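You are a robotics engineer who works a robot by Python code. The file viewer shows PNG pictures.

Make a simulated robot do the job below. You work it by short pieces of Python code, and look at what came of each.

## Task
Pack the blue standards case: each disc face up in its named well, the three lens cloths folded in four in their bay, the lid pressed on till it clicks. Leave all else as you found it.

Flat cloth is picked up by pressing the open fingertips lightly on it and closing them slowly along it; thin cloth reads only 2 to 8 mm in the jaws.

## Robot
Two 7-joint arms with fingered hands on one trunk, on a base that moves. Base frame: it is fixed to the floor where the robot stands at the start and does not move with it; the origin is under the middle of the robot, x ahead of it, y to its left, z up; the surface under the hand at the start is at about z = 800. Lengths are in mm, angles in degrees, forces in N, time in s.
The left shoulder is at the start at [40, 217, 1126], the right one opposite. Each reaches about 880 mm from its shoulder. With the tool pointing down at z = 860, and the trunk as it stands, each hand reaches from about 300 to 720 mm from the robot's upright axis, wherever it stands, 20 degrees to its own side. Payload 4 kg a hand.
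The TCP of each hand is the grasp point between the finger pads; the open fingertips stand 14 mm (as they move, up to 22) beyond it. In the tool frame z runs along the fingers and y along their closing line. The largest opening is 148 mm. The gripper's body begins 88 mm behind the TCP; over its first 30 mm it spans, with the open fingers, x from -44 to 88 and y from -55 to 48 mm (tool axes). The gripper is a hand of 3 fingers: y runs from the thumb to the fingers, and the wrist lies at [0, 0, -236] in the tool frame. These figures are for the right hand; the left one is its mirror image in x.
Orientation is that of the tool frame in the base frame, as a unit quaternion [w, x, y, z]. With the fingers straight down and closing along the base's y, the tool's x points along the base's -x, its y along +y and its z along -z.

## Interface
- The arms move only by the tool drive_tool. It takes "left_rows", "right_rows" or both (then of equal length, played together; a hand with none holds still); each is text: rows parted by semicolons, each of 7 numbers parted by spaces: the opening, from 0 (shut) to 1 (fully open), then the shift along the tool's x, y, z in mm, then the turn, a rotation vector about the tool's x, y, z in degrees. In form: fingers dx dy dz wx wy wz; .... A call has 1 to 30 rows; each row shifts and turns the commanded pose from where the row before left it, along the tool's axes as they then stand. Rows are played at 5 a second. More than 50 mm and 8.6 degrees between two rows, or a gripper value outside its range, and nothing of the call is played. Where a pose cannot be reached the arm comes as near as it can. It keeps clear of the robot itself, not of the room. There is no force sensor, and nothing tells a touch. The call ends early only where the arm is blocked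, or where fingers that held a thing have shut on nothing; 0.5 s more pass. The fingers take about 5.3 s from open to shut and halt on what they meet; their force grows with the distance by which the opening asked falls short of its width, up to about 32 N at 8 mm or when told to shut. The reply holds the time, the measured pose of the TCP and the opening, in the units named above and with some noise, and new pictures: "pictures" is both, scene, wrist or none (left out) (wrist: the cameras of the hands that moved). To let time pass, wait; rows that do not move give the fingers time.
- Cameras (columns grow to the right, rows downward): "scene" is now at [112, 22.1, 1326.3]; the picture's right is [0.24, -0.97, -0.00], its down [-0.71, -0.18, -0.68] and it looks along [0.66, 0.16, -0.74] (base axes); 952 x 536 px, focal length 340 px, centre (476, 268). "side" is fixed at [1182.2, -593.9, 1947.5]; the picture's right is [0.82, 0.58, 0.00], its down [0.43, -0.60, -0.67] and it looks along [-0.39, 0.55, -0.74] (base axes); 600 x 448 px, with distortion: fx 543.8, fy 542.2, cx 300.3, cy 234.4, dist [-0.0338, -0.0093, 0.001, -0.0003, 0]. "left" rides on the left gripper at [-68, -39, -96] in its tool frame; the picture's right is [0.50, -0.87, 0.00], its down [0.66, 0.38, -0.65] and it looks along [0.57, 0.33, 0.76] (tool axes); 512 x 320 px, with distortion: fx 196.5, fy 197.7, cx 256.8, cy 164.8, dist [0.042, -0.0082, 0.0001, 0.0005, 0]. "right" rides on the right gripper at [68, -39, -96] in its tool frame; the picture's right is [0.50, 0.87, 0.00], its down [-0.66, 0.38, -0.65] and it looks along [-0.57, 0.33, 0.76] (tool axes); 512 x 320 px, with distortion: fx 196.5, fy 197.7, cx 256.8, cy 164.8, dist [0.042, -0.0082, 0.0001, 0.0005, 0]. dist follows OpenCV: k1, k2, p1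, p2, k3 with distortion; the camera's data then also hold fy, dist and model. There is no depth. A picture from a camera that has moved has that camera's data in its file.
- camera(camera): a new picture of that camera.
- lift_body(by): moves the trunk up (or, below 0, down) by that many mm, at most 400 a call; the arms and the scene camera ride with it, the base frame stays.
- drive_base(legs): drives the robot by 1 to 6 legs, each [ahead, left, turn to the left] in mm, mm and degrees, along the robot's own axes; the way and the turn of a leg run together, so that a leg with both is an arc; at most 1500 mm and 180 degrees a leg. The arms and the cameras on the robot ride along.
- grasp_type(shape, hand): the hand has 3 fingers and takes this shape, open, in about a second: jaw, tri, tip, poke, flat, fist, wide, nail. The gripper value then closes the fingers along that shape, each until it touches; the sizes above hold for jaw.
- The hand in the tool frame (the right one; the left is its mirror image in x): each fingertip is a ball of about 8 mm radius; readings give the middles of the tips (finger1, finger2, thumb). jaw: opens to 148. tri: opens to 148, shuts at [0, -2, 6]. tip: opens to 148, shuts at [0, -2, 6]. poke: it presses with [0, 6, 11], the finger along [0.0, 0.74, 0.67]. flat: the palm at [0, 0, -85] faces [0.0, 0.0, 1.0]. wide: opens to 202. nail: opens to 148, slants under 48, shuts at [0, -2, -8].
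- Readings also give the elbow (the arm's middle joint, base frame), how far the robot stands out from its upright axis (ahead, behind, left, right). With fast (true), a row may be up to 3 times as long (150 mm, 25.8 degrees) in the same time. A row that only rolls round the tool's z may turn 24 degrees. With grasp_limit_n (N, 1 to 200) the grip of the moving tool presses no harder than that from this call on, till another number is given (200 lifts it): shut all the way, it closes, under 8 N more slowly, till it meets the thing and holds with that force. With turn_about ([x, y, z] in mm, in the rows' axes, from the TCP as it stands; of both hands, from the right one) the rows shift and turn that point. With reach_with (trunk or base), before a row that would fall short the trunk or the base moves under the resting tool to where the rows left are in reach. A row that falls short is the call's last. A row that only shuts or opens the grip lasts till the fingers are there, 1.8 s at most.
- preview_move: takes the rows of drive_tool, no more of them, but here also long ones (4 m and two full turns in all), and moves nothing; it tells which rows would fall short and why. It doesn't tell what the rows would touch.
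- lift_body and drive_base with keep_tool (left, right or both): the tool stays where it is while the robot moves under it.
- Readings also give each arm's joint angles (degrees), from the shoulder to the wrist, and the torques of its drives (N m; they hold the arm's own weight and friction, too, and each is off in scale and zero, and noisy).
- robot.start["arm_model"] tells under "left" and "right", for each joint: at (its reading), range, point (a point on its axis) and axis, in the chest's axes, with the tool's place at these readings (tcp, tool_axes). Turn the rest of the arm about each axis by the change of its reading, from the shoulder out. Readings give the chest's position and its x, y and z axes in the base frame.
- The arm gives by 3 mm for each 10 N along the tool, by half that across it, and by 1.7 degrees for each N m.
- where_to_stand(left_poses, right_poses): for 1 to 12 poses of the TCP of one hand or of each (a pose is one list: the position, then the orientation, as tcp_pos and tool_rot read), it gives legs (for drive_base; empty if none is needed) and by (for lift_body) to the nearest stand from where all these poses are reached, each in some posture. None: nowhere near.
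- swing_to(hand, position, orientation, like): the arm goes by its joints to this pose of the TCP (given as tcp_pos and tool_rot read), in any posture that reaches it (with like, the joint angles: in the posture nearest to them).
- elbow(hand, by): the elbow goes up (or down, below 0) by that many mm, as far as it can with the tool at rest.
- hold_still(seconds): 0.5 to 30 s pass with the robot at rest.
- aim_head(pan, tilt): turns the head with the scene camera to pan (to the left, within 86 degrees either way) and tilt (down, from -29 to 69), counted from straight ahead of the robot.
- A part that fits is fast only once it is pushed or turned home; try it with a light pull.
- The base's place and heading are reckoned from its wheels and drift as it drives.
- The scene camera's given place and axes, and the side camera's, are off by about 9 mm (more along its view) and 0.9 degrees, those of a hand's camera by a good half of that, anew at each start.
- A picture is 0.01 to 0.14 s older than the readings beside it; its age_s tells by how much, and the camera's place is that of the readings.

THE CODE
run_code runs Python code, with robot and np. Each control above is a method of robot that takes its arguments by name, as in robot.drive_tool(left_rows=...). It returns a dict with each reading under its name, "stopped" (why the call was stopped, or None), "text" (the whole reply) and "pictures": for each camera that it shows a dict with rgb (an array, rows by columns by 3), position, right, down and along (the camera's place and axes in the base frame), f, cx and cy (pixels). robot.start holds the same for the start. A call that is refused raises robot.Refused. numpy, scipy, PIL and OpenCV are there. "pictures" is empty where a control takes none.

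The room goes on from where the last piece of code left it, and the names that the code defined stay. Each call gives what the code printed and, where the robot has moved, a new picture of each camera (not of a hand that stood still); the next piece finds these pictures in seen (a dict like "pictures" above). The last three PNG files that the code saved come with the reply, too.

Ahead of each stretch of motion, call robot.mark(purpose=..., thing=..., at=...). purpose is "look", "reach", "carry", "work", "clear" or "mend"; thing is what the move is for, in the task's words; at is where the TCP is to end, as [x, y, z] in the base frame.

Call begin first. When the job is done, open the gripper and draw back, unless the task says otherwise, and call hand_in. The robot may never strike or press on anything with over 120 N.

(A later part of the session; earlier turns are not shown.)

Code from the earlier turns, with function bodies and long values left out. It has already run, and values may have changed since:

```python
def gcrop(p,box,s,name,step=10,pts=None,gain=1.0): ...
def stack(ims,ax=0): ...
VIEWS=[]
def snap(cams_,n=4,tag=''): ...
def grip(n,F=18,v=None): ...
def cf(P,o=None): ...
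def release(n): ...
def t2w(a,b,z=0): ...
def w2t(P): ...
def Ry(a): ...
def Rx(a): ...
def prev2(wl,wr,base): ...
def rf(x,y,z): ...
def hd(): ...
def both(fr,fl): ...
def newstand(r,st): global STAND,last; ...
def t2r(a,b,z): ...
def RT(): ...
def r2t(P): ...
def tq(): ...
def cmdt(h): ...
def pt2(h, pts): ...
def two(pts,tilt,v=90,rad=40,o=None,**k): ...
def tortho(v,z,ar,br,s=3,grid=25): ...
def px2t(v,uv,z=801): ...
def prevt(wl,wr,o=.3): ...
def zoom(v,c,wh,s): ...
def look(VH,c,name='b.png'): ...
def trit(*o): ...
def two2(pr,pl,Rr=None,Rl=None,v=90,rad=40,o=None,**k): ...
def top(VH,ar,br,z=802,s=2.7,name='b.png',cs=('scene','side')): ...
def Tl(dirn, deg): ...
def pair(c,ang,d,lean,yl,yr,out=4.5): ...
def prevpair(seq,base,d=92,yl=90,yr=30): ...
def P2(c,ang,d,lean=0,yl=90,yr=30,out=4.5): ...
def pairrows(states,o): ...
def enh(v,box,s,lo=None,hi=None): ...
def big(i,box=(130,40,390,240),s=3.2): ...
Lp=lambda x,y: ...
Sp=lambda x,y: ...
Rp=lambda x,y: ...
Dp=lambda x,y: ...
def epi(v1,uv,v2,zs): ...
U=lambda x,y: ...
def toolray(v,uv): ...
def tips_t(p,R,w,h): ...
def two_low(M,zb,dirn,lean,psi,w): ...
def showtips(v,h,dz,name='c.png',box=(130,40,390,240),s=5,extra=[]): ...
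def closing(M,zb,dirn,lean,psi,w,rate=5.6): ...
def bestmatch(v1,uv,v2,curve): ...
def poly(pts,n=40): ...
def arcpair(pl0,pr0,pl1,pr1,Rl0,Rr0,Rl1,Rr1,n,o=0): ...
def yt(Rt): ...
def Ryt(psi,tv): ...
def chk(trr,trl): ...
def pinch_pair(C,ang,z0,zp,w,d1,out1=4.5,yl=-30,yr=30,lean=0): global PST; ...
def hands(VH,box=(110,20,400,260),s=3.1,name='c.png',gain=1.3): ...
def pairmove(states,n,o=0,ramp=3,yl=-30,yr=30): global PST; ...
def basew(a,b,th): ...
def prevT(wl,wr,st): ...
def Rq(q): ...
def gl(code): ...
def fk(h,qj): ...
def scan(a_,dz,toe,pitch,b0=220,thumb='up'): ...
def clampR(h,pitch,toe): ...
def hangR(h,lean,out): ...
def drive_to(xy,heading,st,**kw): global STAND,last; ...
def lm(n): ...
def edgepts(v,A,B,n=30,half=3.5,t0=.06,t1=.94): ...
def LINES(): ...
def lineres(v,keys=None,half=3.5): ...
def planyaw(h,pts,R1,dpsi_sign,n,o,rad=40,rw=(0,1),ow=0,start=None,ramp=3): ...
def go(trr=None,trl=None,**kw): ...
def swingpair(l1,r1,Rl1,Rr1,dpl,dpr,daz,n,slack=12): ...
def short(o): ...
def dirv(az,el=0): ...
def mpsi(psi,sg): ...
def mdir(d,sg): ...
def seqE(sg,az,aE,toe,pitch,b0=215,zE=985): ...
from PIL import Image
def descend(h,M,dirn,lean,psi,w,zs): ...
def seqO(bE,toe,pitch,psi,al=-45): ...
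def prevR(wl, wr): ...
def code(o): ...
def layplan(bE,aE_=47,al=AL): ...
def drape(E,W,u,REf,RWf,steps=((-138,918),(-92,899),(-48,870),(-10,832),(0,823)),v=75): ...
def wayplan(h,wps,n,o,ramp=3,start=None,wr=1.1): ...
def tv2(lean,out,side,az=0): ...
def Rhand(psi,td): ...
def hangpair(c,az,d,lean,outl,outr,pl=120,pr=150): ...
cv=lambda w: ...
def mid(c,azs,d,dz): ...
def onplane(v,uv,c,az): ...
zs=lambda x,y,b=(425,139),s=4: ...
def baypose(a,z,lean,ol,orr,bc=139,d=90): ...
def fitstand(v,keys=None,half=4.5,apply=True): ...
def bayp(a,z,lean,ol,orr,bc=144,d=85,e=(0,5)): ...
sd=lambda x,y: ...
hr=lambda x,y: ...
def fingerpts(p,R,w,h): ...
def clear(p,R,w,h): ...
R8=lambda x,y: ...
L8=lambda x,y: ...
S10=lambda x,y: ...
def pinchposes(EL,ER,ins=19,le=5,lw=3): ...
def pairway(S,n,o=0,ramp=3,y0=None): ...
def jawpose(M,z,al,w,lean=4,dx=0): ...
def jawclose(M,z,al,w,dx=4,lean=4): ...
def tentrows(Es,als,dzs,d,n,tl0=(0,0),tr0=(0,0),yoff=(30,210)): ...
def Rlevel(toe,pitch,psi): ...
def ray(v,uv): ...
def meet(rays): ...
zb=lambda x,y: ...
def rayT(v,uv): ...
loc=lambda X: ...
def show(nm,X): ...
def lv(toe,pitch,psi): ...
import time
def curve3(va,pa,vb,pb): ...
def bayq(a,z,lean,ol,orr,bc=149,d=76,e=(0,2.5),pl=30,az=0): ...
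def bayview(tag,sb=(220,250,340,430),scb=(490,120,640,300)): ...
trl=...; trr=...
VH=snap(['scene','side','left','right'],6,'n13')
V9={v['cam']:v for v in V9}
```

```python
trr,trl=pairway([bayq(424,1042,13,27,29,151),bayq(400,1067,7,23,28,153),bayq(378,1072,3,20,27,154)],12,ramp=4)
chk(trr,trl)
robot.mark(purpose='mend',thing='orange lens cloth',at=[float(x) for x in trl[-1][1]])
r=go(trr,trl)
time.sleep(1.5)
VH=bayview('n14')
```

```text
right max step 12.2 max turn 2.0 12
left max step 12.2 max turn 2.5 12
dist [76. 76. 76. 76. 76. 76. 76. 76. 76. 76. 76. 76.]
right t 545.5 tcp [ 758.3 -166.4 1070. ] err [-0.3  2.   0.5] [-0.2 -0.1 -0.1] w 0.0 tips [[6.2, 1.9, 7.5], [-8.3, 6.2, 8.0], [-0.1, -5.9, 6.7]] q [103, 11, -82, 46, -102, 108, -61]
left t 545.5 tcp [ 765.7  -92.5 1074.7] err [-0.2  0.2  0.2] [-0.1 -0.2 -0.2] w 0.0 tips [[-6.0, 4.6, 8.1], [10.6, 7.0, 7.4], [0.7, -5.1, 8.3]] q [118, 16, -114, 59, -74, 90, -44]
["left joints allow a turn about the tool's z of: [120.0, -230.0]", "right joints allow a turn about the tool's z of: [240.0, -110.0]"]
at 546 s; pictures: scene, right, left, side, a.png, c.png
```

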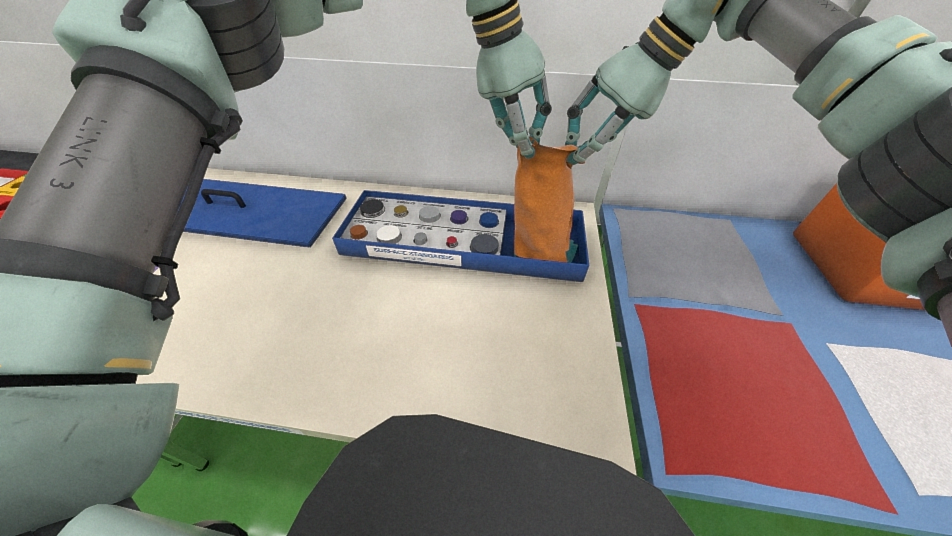

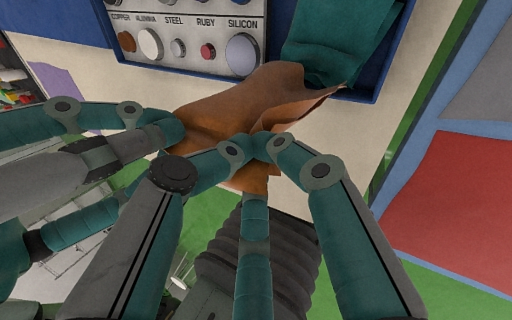

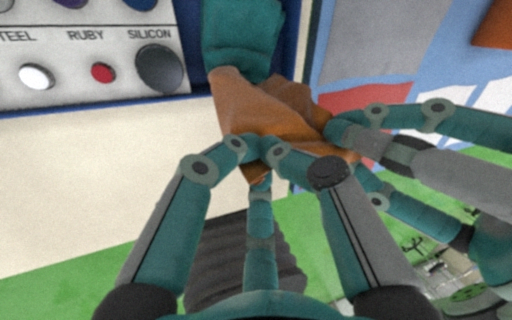

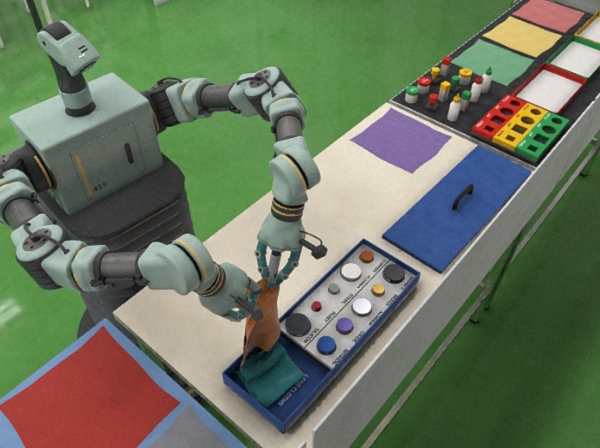

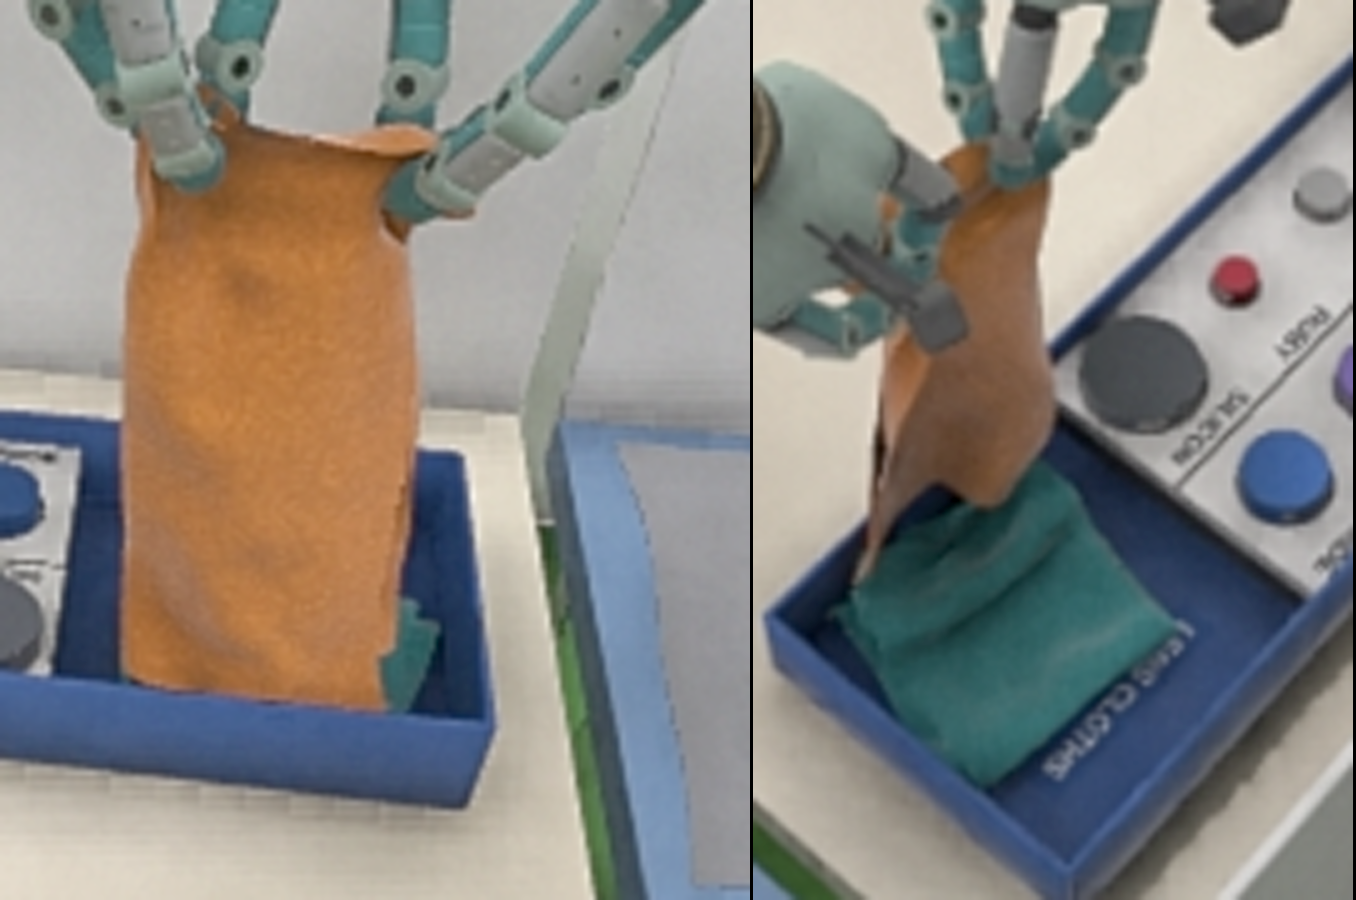

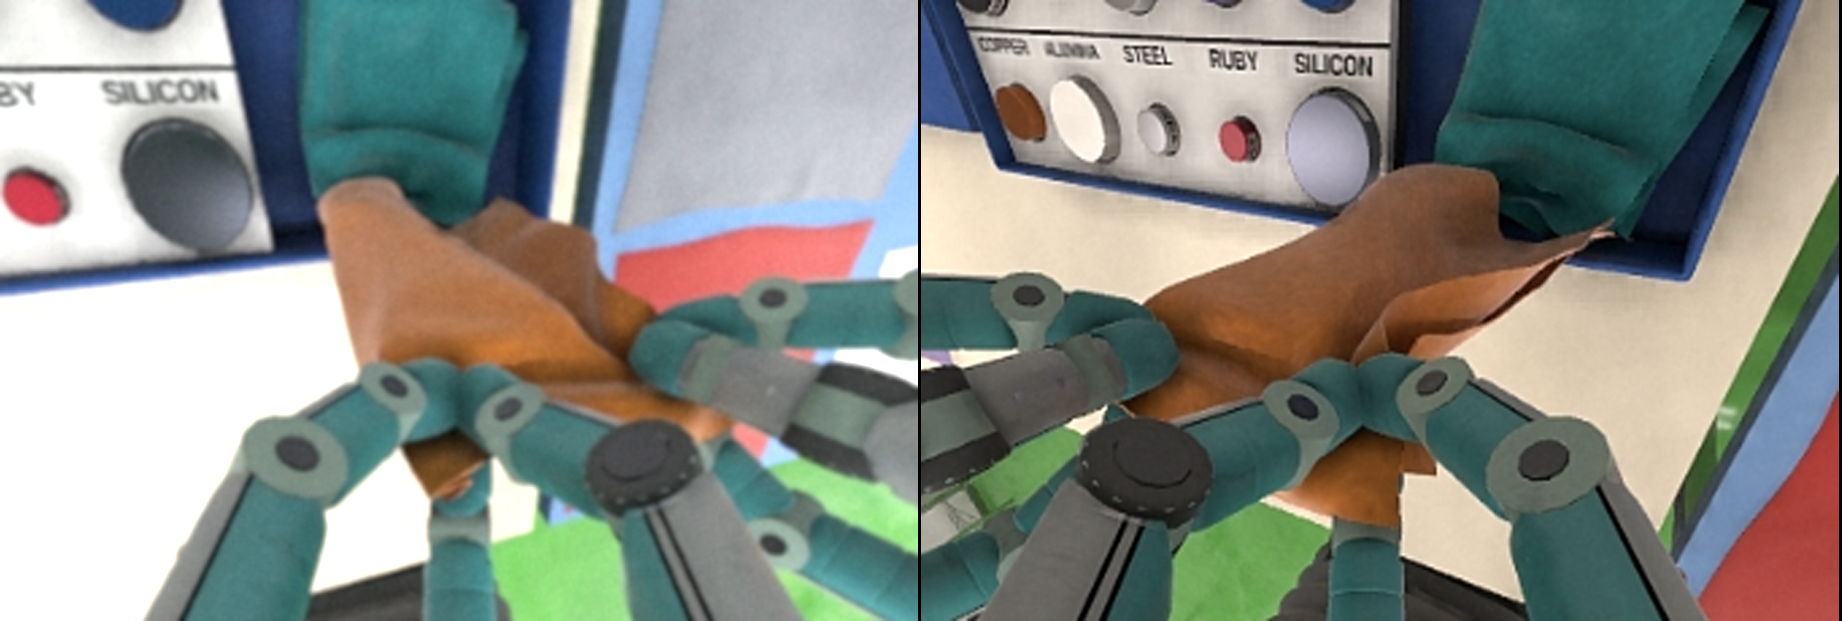

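```python
VH=snap(['scene','side','left','right'],6,'n15')
gcrop(VH['scene'],(505,215,590,275),12,'a.png',gain=1.3,step=5)
gcrop(VH['side'],(228,320,298,385),13,'b.png',gain=1.4,step=5)
gcrop(VH['right'],(260,50,370,125),10,'c.png',gain=1.4,step=5)
```

```text
at 546 s; pictures: a.png, b.png, c.png
```

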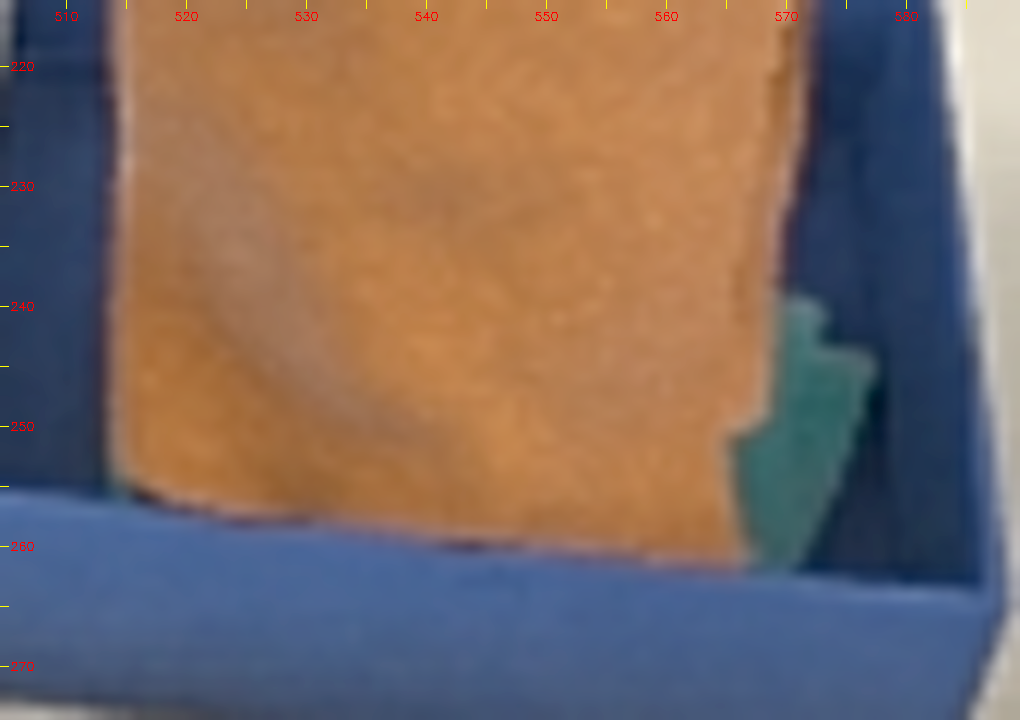

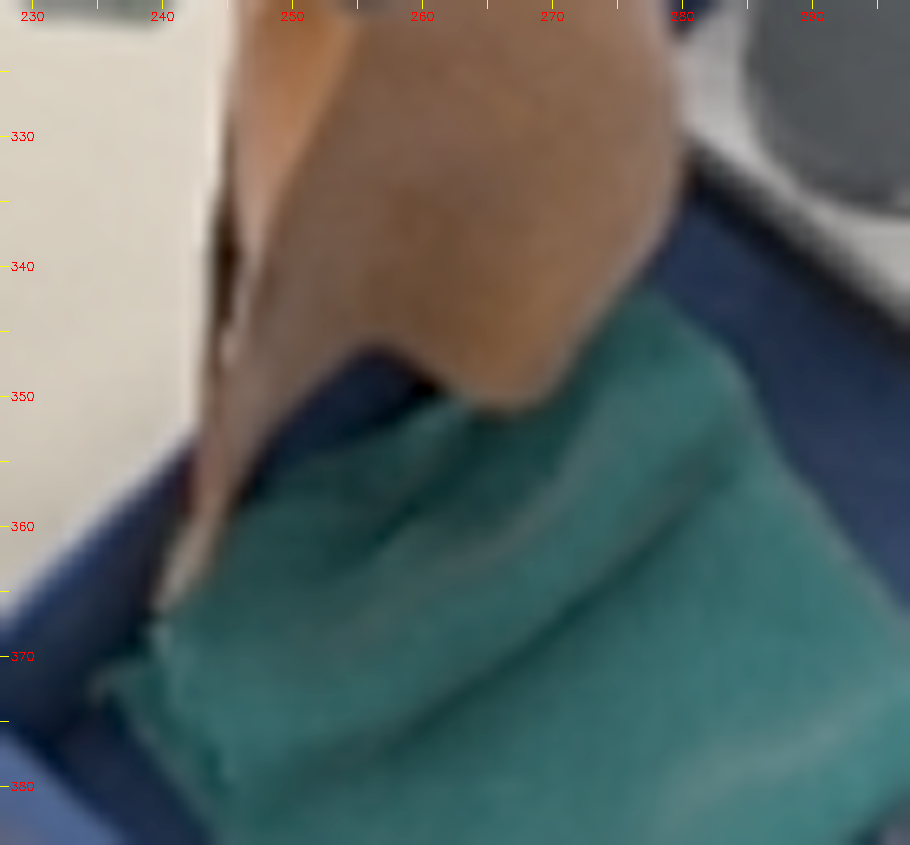

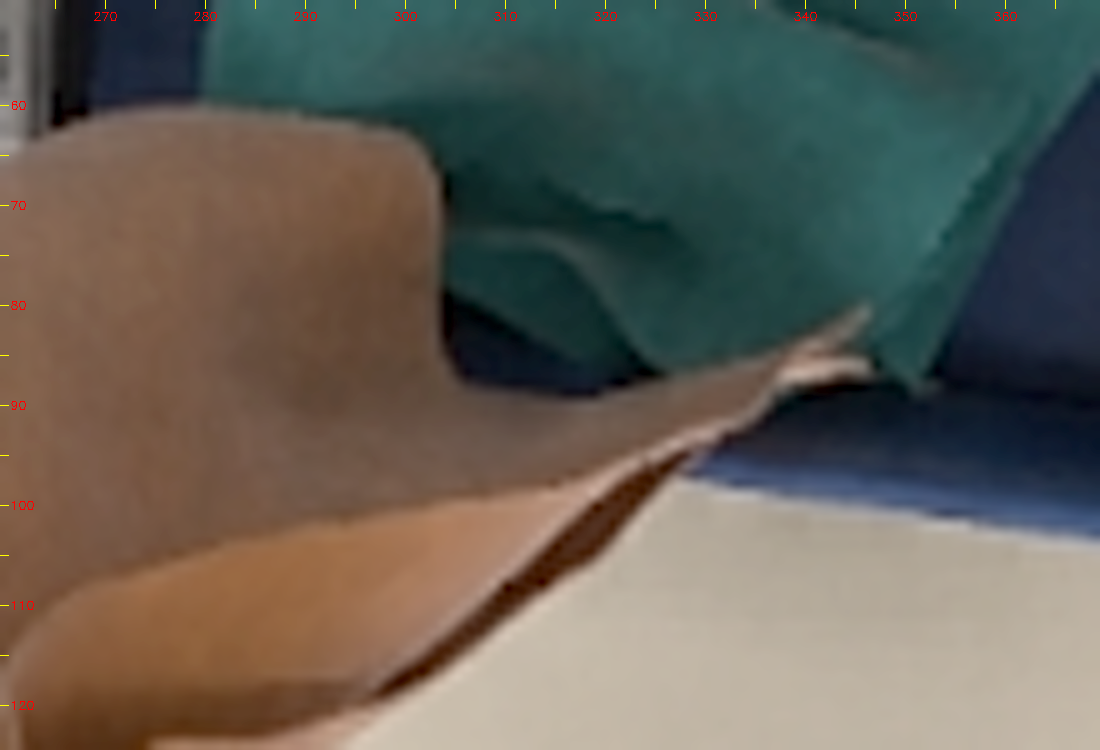

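```python
print('Q',trit((VH['scene'],(568.5,249.5)),(VH['right'],(346,80))))
print('P',trit((VH['side'],(240,366.5)),(VH['right'],(346.5,86.5))),trit((VH['scene'],(567,262.5)),(VH['right'],(346.5,86.5))))
print('E',trit((VH['scene'],(514.5,254)),(VH['left'],(208.5,76))))
print('E2',trit((VH['side'],(267,350.5)),(VH['right'],(301.5,63.5))))
print('mid',trit((VH['side'],(256,346.5)),(VH['right'],(305.5,87.5))))
print('teal hump',trit((VH['side'],(283,355)),(VH['right'],(289,45))))
gcrop(VH['left'],(190,0,320,110),9,'a.png',gain=1.4,step=5)
gcrop(VH['right'],(270,0,400,110),9,'c.png',gain=1.6,step=5)
```

```text
Q (array([377.9,  89.3, 860.7]), np.float64(1.3))
P (array([365.7,  89.2, 842.4]), np.float64(0.0)) (array([364.1,  88. , 837.9]), np.float64(1.0))
E (array([374.1, 191.6, 836.2]), np.float64(0.3))
E2 (array([391.9, 151.4, 861.3]), np.float64(0.5))
mid (array([360.5, 144.9, 851.2]), np.float64(0.8))
teal hump (array([404.8, 189.8, 805.6]), np.float64(0.9))
at 546 s; pictures: a.png, c.png
```

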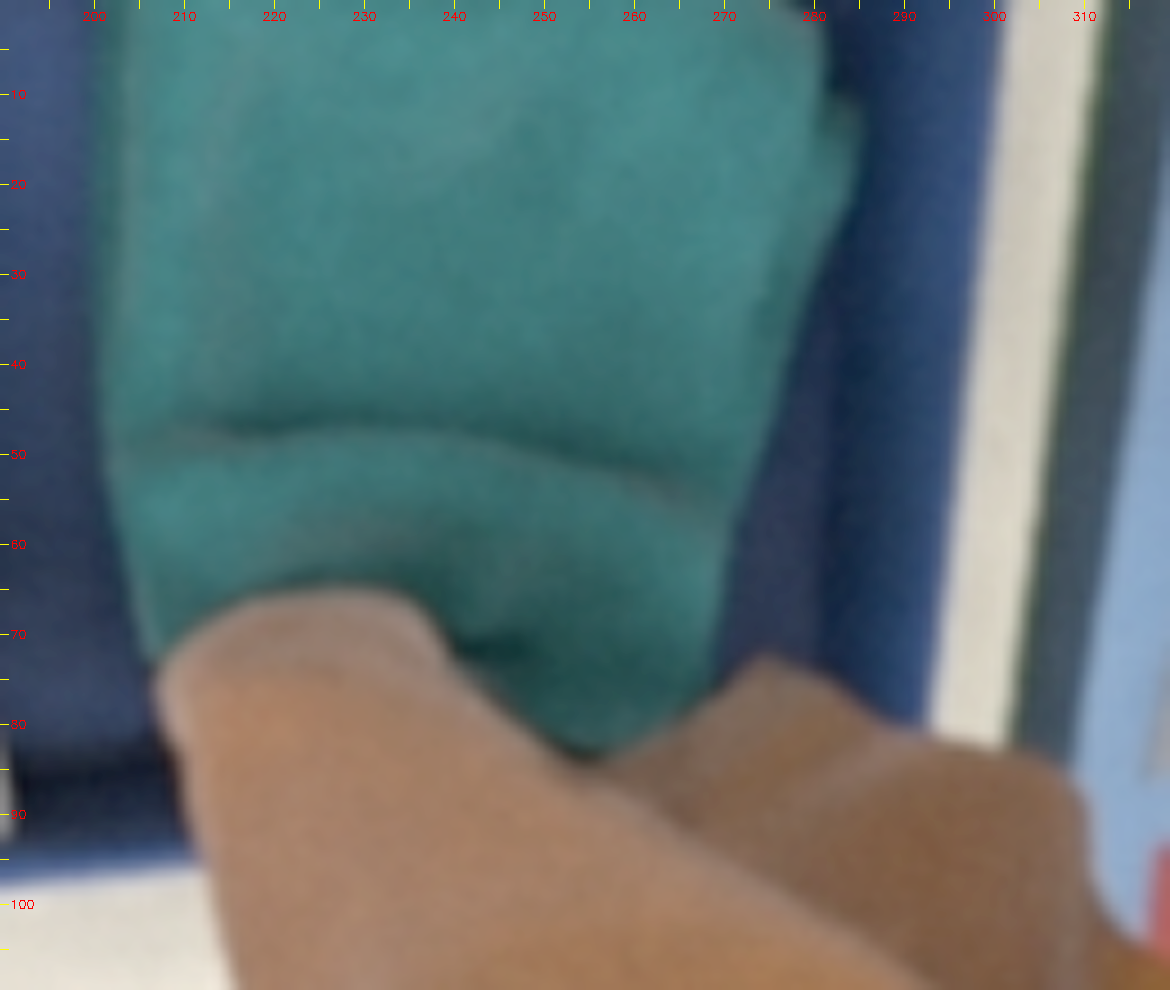

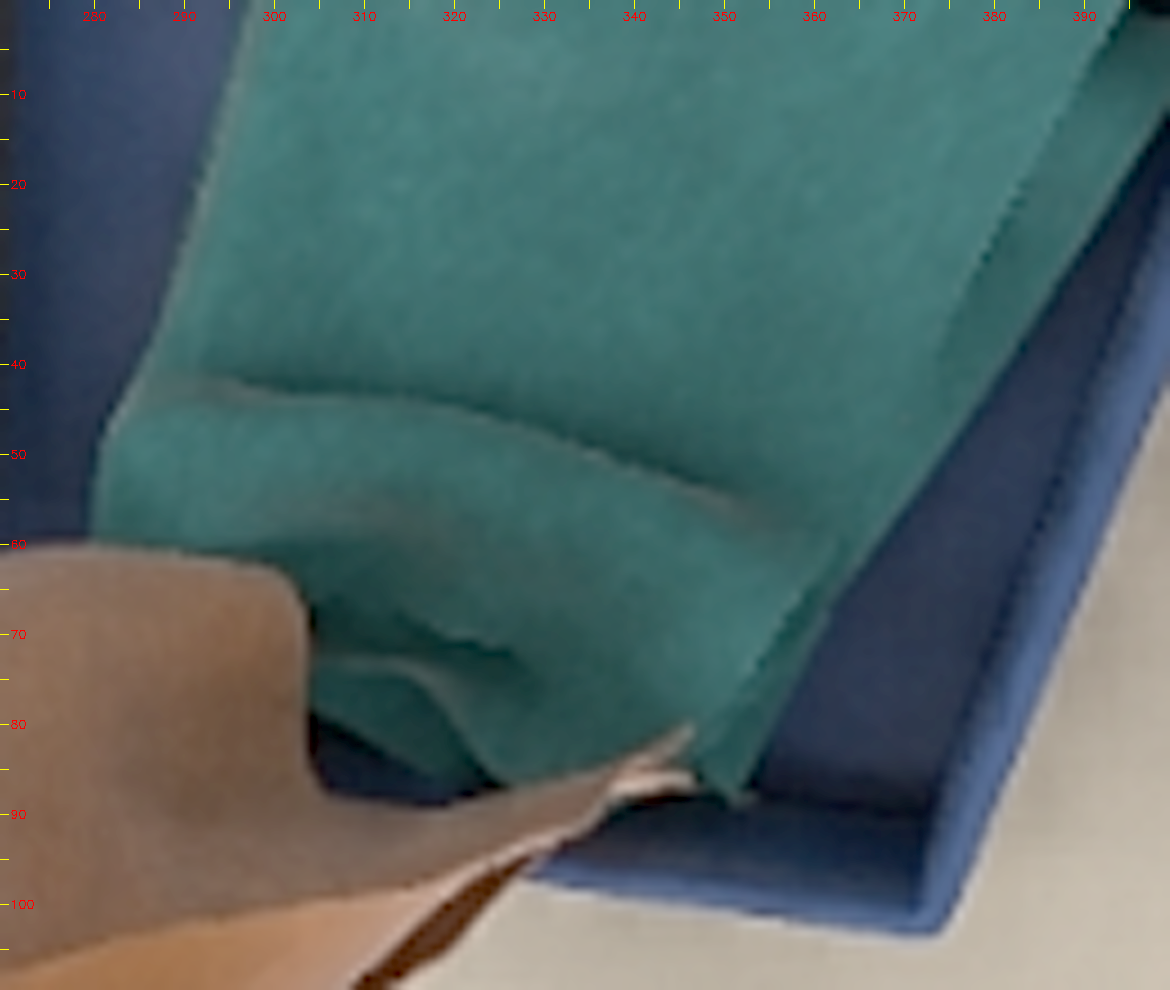

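```python
trr,trl=pairway([bayq(379,1054,6,20,27,154),bayq(388,1040,11,20,27,153),bayq(393,1026,15,20,27,151,e=(0,2)),bayq(406,1010,18,20,27,148,e=(0,2))],11,ramp=3)
chk(trr,trl)
robot.mark(purpose='work',thing='orange lens cloth',at=[float(x) for x in t2r(503,180,932)])
r=go(trr,trl)
time.sleep(1)
VH=bayview('n16')
```

```text
right max step 8.7 max turn 2.6 11
left max step 8.7 max turn 2.6 11
dist [76. 76. 76. 76. 76. 76. 76. 76. 76. 76. 76.]
right t 548.9 tcp [ 784.5 -174.9 1008. ] err [-1.4  2.1  0. ] [0.1 0.1 0. ] w 0.0 tips [[6.2, 1.9, 7.5], [-8.3, 6.2, 8.0], [-0.1, -5.9, 6.7]] q [92, 19, -75, 67, -112, 87, -44]
left t 548.9 tcp [ 793.3 -100.6 1012.1] err [0.1 0.8 0.1] [-0.   0.3 -0.2] w 0.0 tips [[-6.0, 4.6, 8.1], [10.6, 7.0, 7.4], [0.7, -5.1, 8.3]] q [115, 20, -117, 76, -82, 62, -22]
["left joints allow a turn about the tool's z of: [150.0, -210.0]", "right joints allow a turn about the tool's z of: [240.0, -130.0]"]
at 549 s; pictures: scene, right, left, side, a.png, c.png
```

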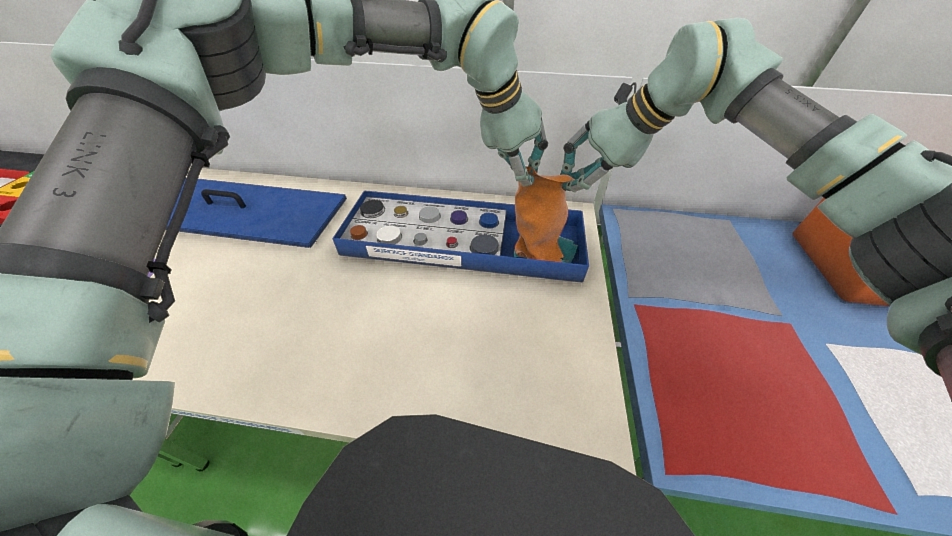

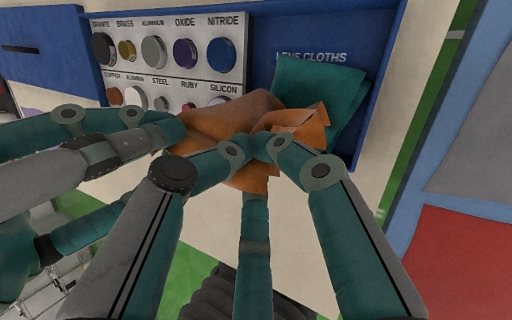

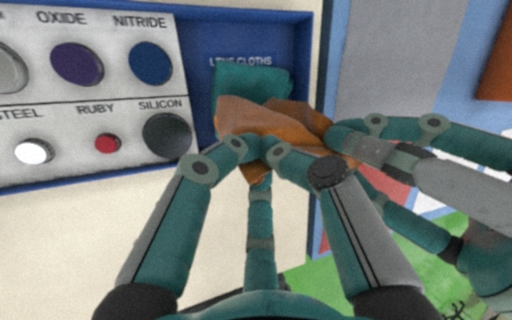

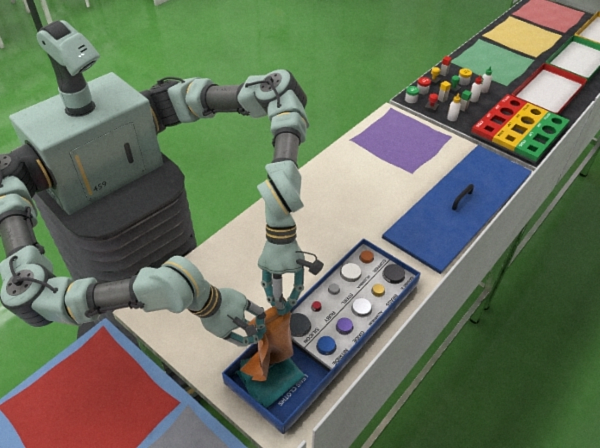

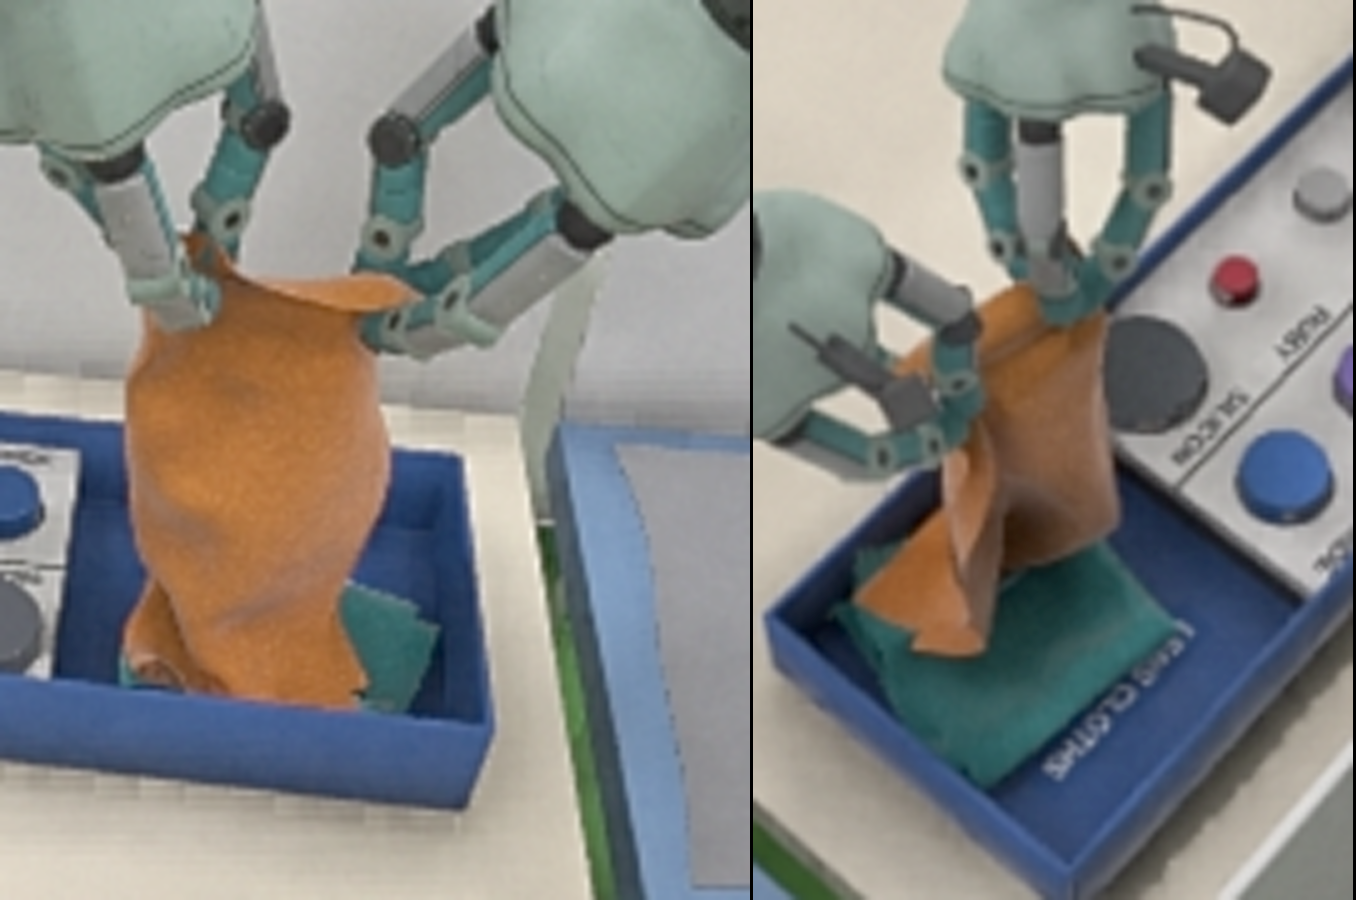

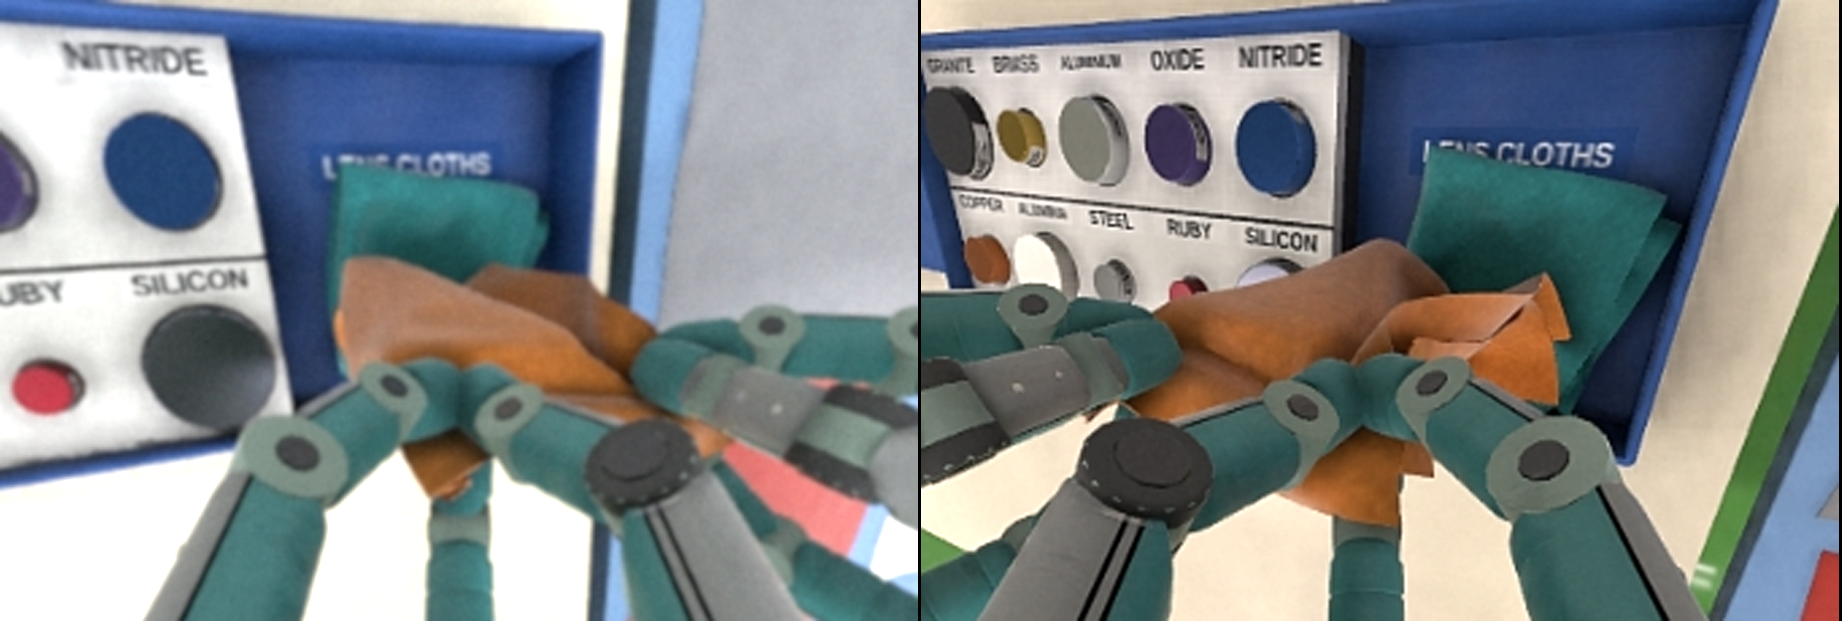

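```python
print('Q',trit((VH['side'],(251.7,378.6)),(VH['right'],(330,124.5))),trit((VH['scene'],(562.8,257)),(VH['right'],(330,124.5))))
print('P',trit((VH['side'],(240.3,369.6)),(VH['right'],(325.6,148))))
print('E',trit((VH['scene'],(514.8,247)),(VH['left'],(214.3,118))),px2t(VH['scene'],(516,253),826))
gcrop(VH['scene'],(505,215,590,275),12,'a.png',gain=1.3,step=5)
gcrop(VH['side'],(228,320,308,395),12,'b.png',gain=1.4,step=5)
```

```text
Q (array([400.7,  89.9, 828.7]), np.float64(0.3)) (array([399.2,  90.5, 819.4]), np.float64(0.5))
P (array([368.2,  88.2, 831.8]), np.float64(0.9))
E (array([404.9, 191.9, 828.5]), np.float64(0.4)) [[389.3 188.8]]
at 549 s; pictures: a.png, b.png
```

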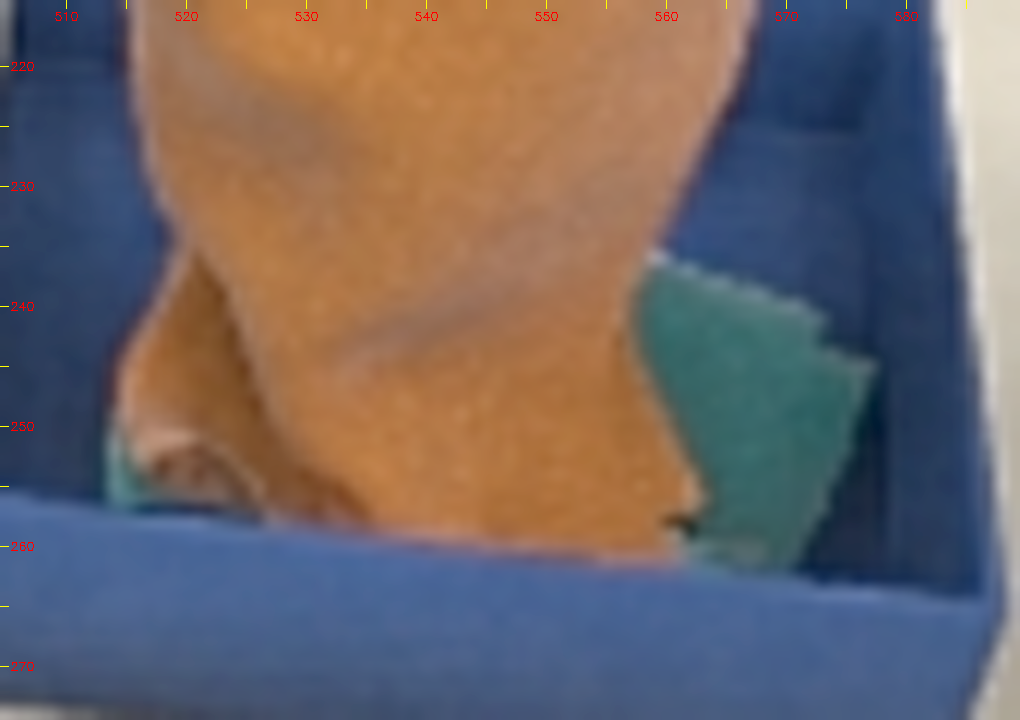

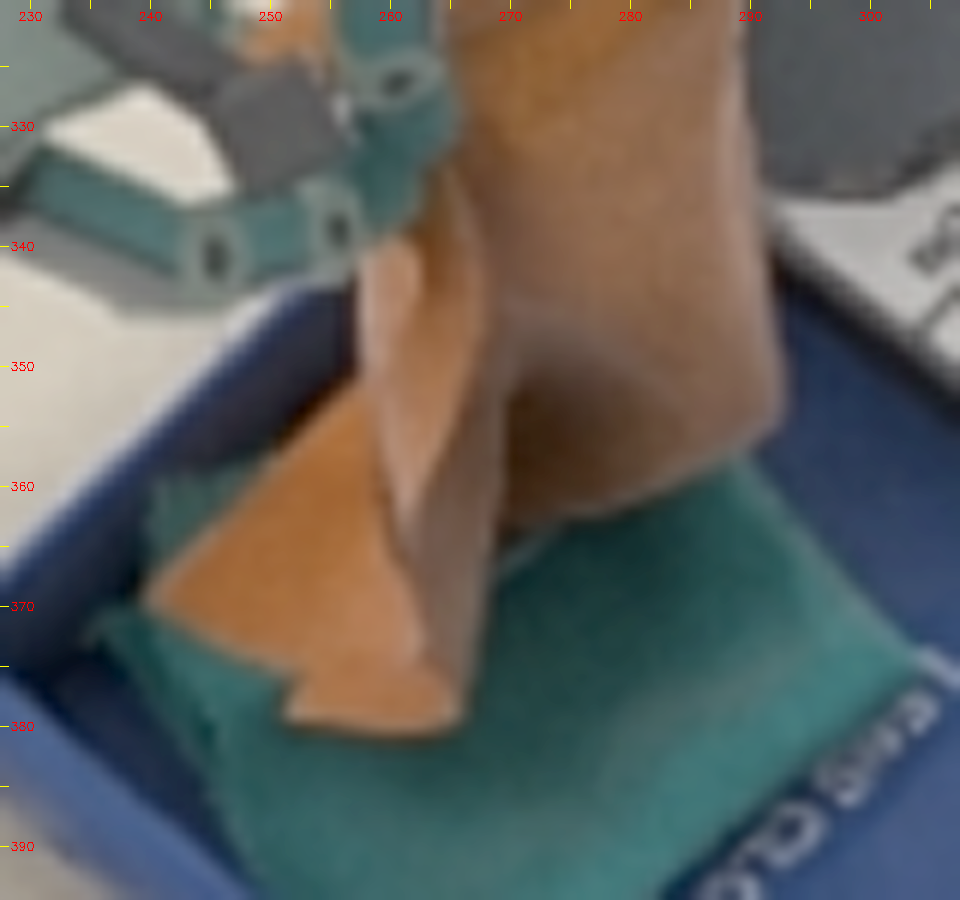

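```python
trr,trl=pairway([bayq(434,985,23,20,26,145,e=(0,1.5)),bayq(468,959,27,20,25,143,e=(0,1)),bayq(498,934,31,20,24,142,e=(0,1))],13,ramp=3)
chk(trr,trl)
r=go(trr,trl)
time.sleep(1)
VH=bayview('n17',sb=(220,280,340,440),scb=(490,140,640,300))
```

```text
right max step 11.5 max turn 1.5 13
left max step 11.6 max turn 1.4 13
dist [76. 76. 76. 76. 76. 76. 76. 76. 76. 76. 76. 76. 76.]
right t 552.4 tcp [ 876.4 -189.8  932.9] err [-0.5  2.  -0.1] [0.1 0.3 0. ] w 0.0 tips [[6.2, 1.9, 7.5], [-8.3, 6.2, 8.0], [-0.1, -5.9, 6.7]] q [84, 11, -75, 50, -117, 68, -49]
left t 552.4 tcp [ 884.9 -115.6  934.6] err [ 0.7  0.6 -0.4] [0.  0.3 0. ] w 0.0 tips [[-6.0, 4.6, 8.1], [10.6, 7.0, 7.4], [0.7, -5.1, 8.3]] q [103, 14, -118, 62, -92, 46, -17]
["left joints allow a turn about the tool's z of: [150.0, -190.0]", "right joints allow a turn about the tool's z of: [240.0, -120.0]"]
at 552 s; pictures: scene, right, left, side, a.png, c.png
```

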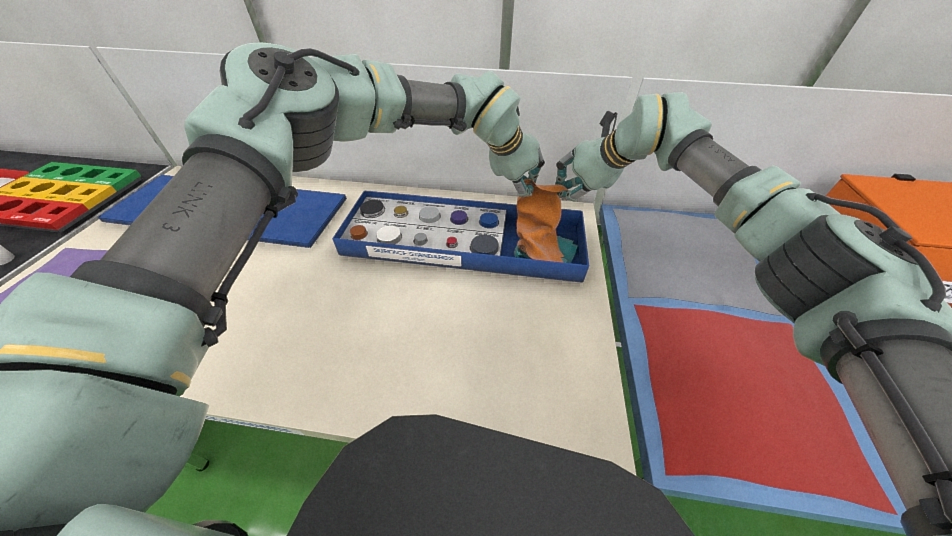

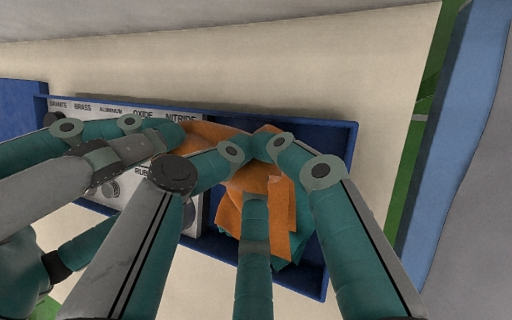

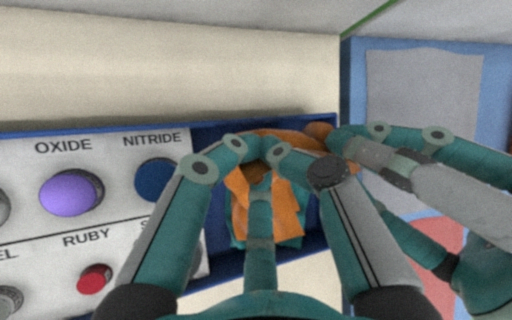

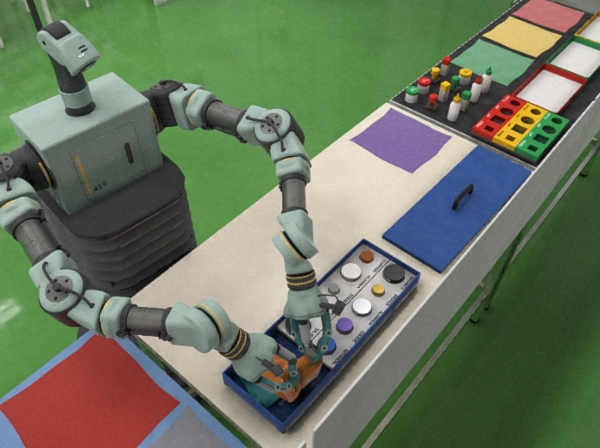

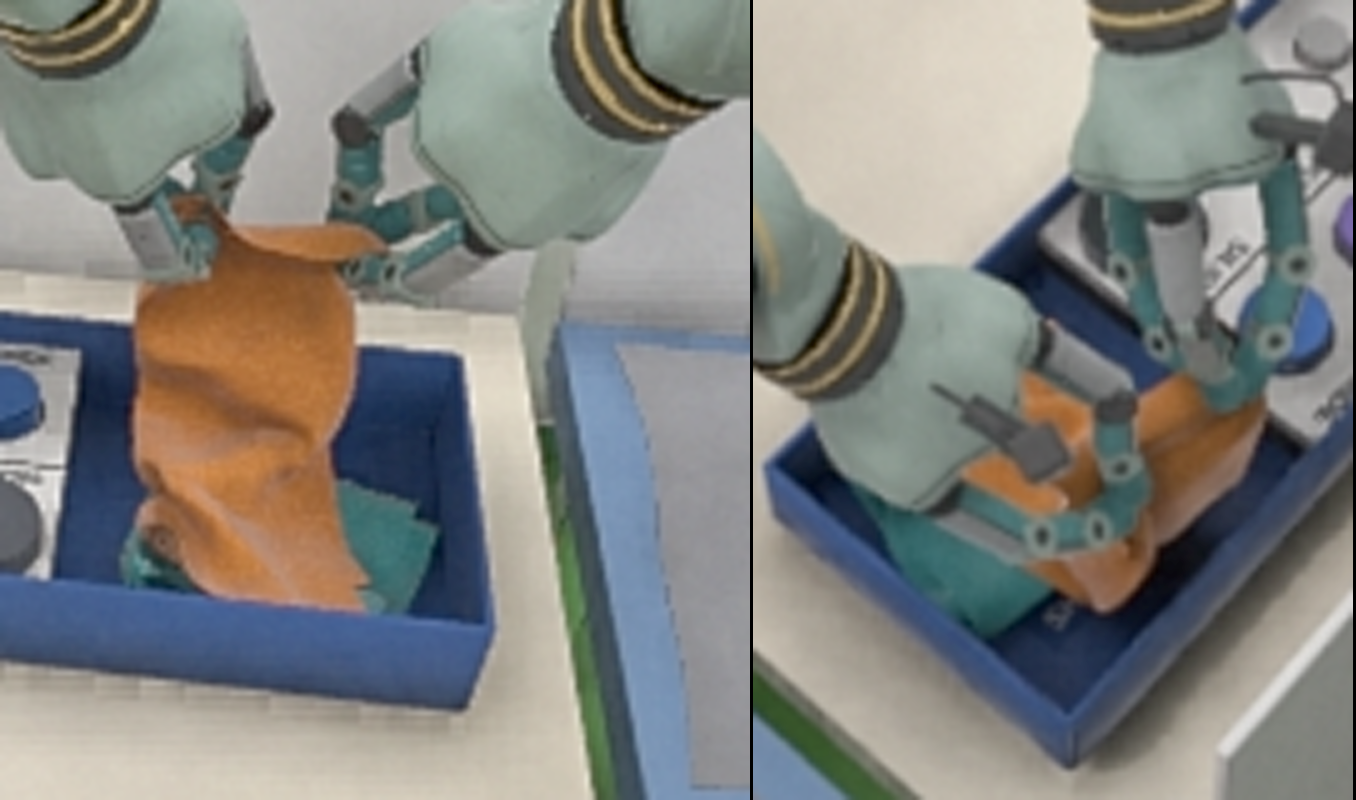

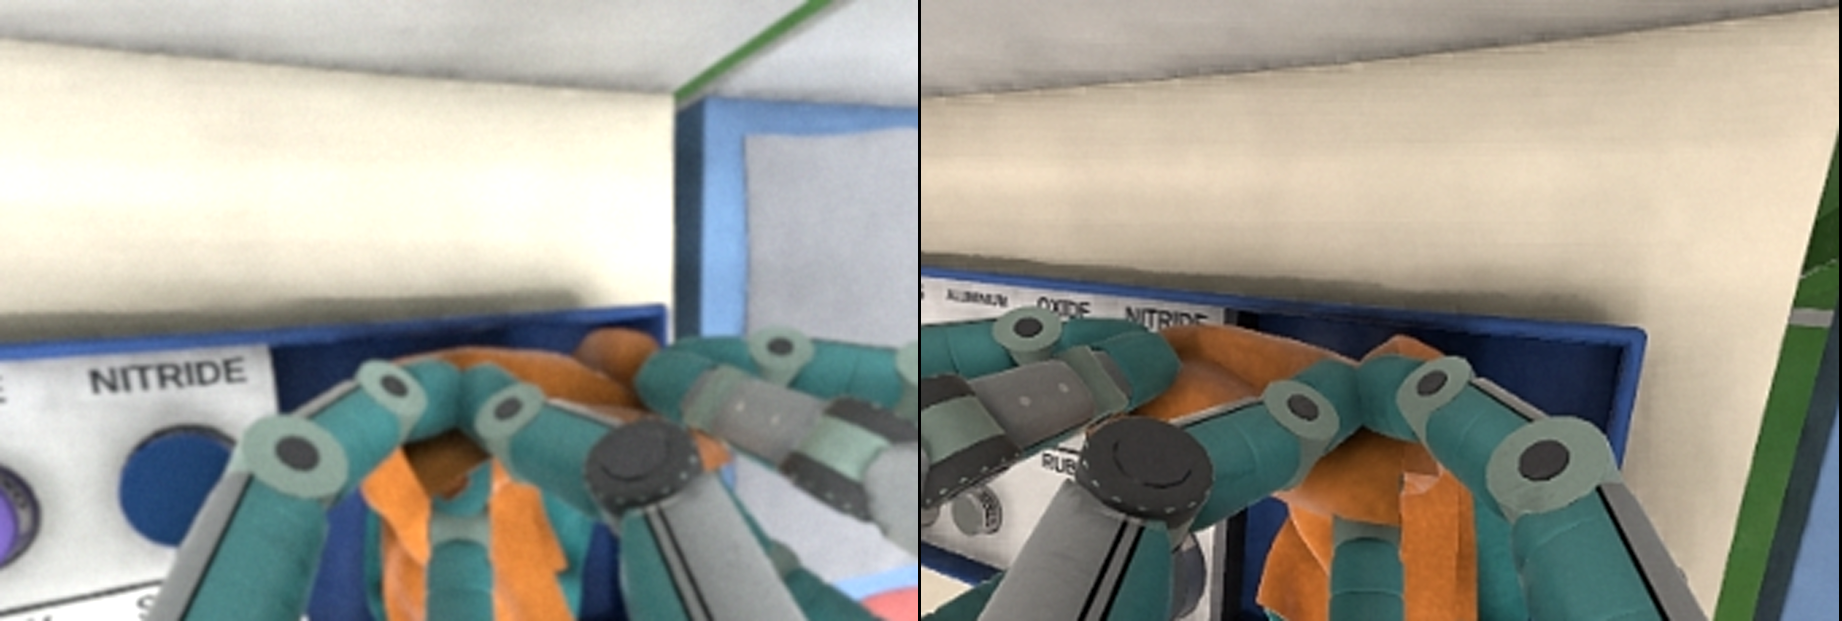

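```python
VH=snap(['scene','side','left','right'],6,'n18')
gcrop(VH['scene'],(505,175,590,270),11,'a.png',gain=1.3,step=5)
Image.fromarray(stack([enh(VH['left'],(200,110,340,270),6),enh(VH['right'],(190,110,330,280),6)],1)).save('b.png')
Image.fromarray(stack([tortho(VH[c],828,(340,545),(40,240),3) for c in('left','right','scene')],1)).save('c.png')
```

```text
at 552 s; pictures: a.png, b.png, c.png
```

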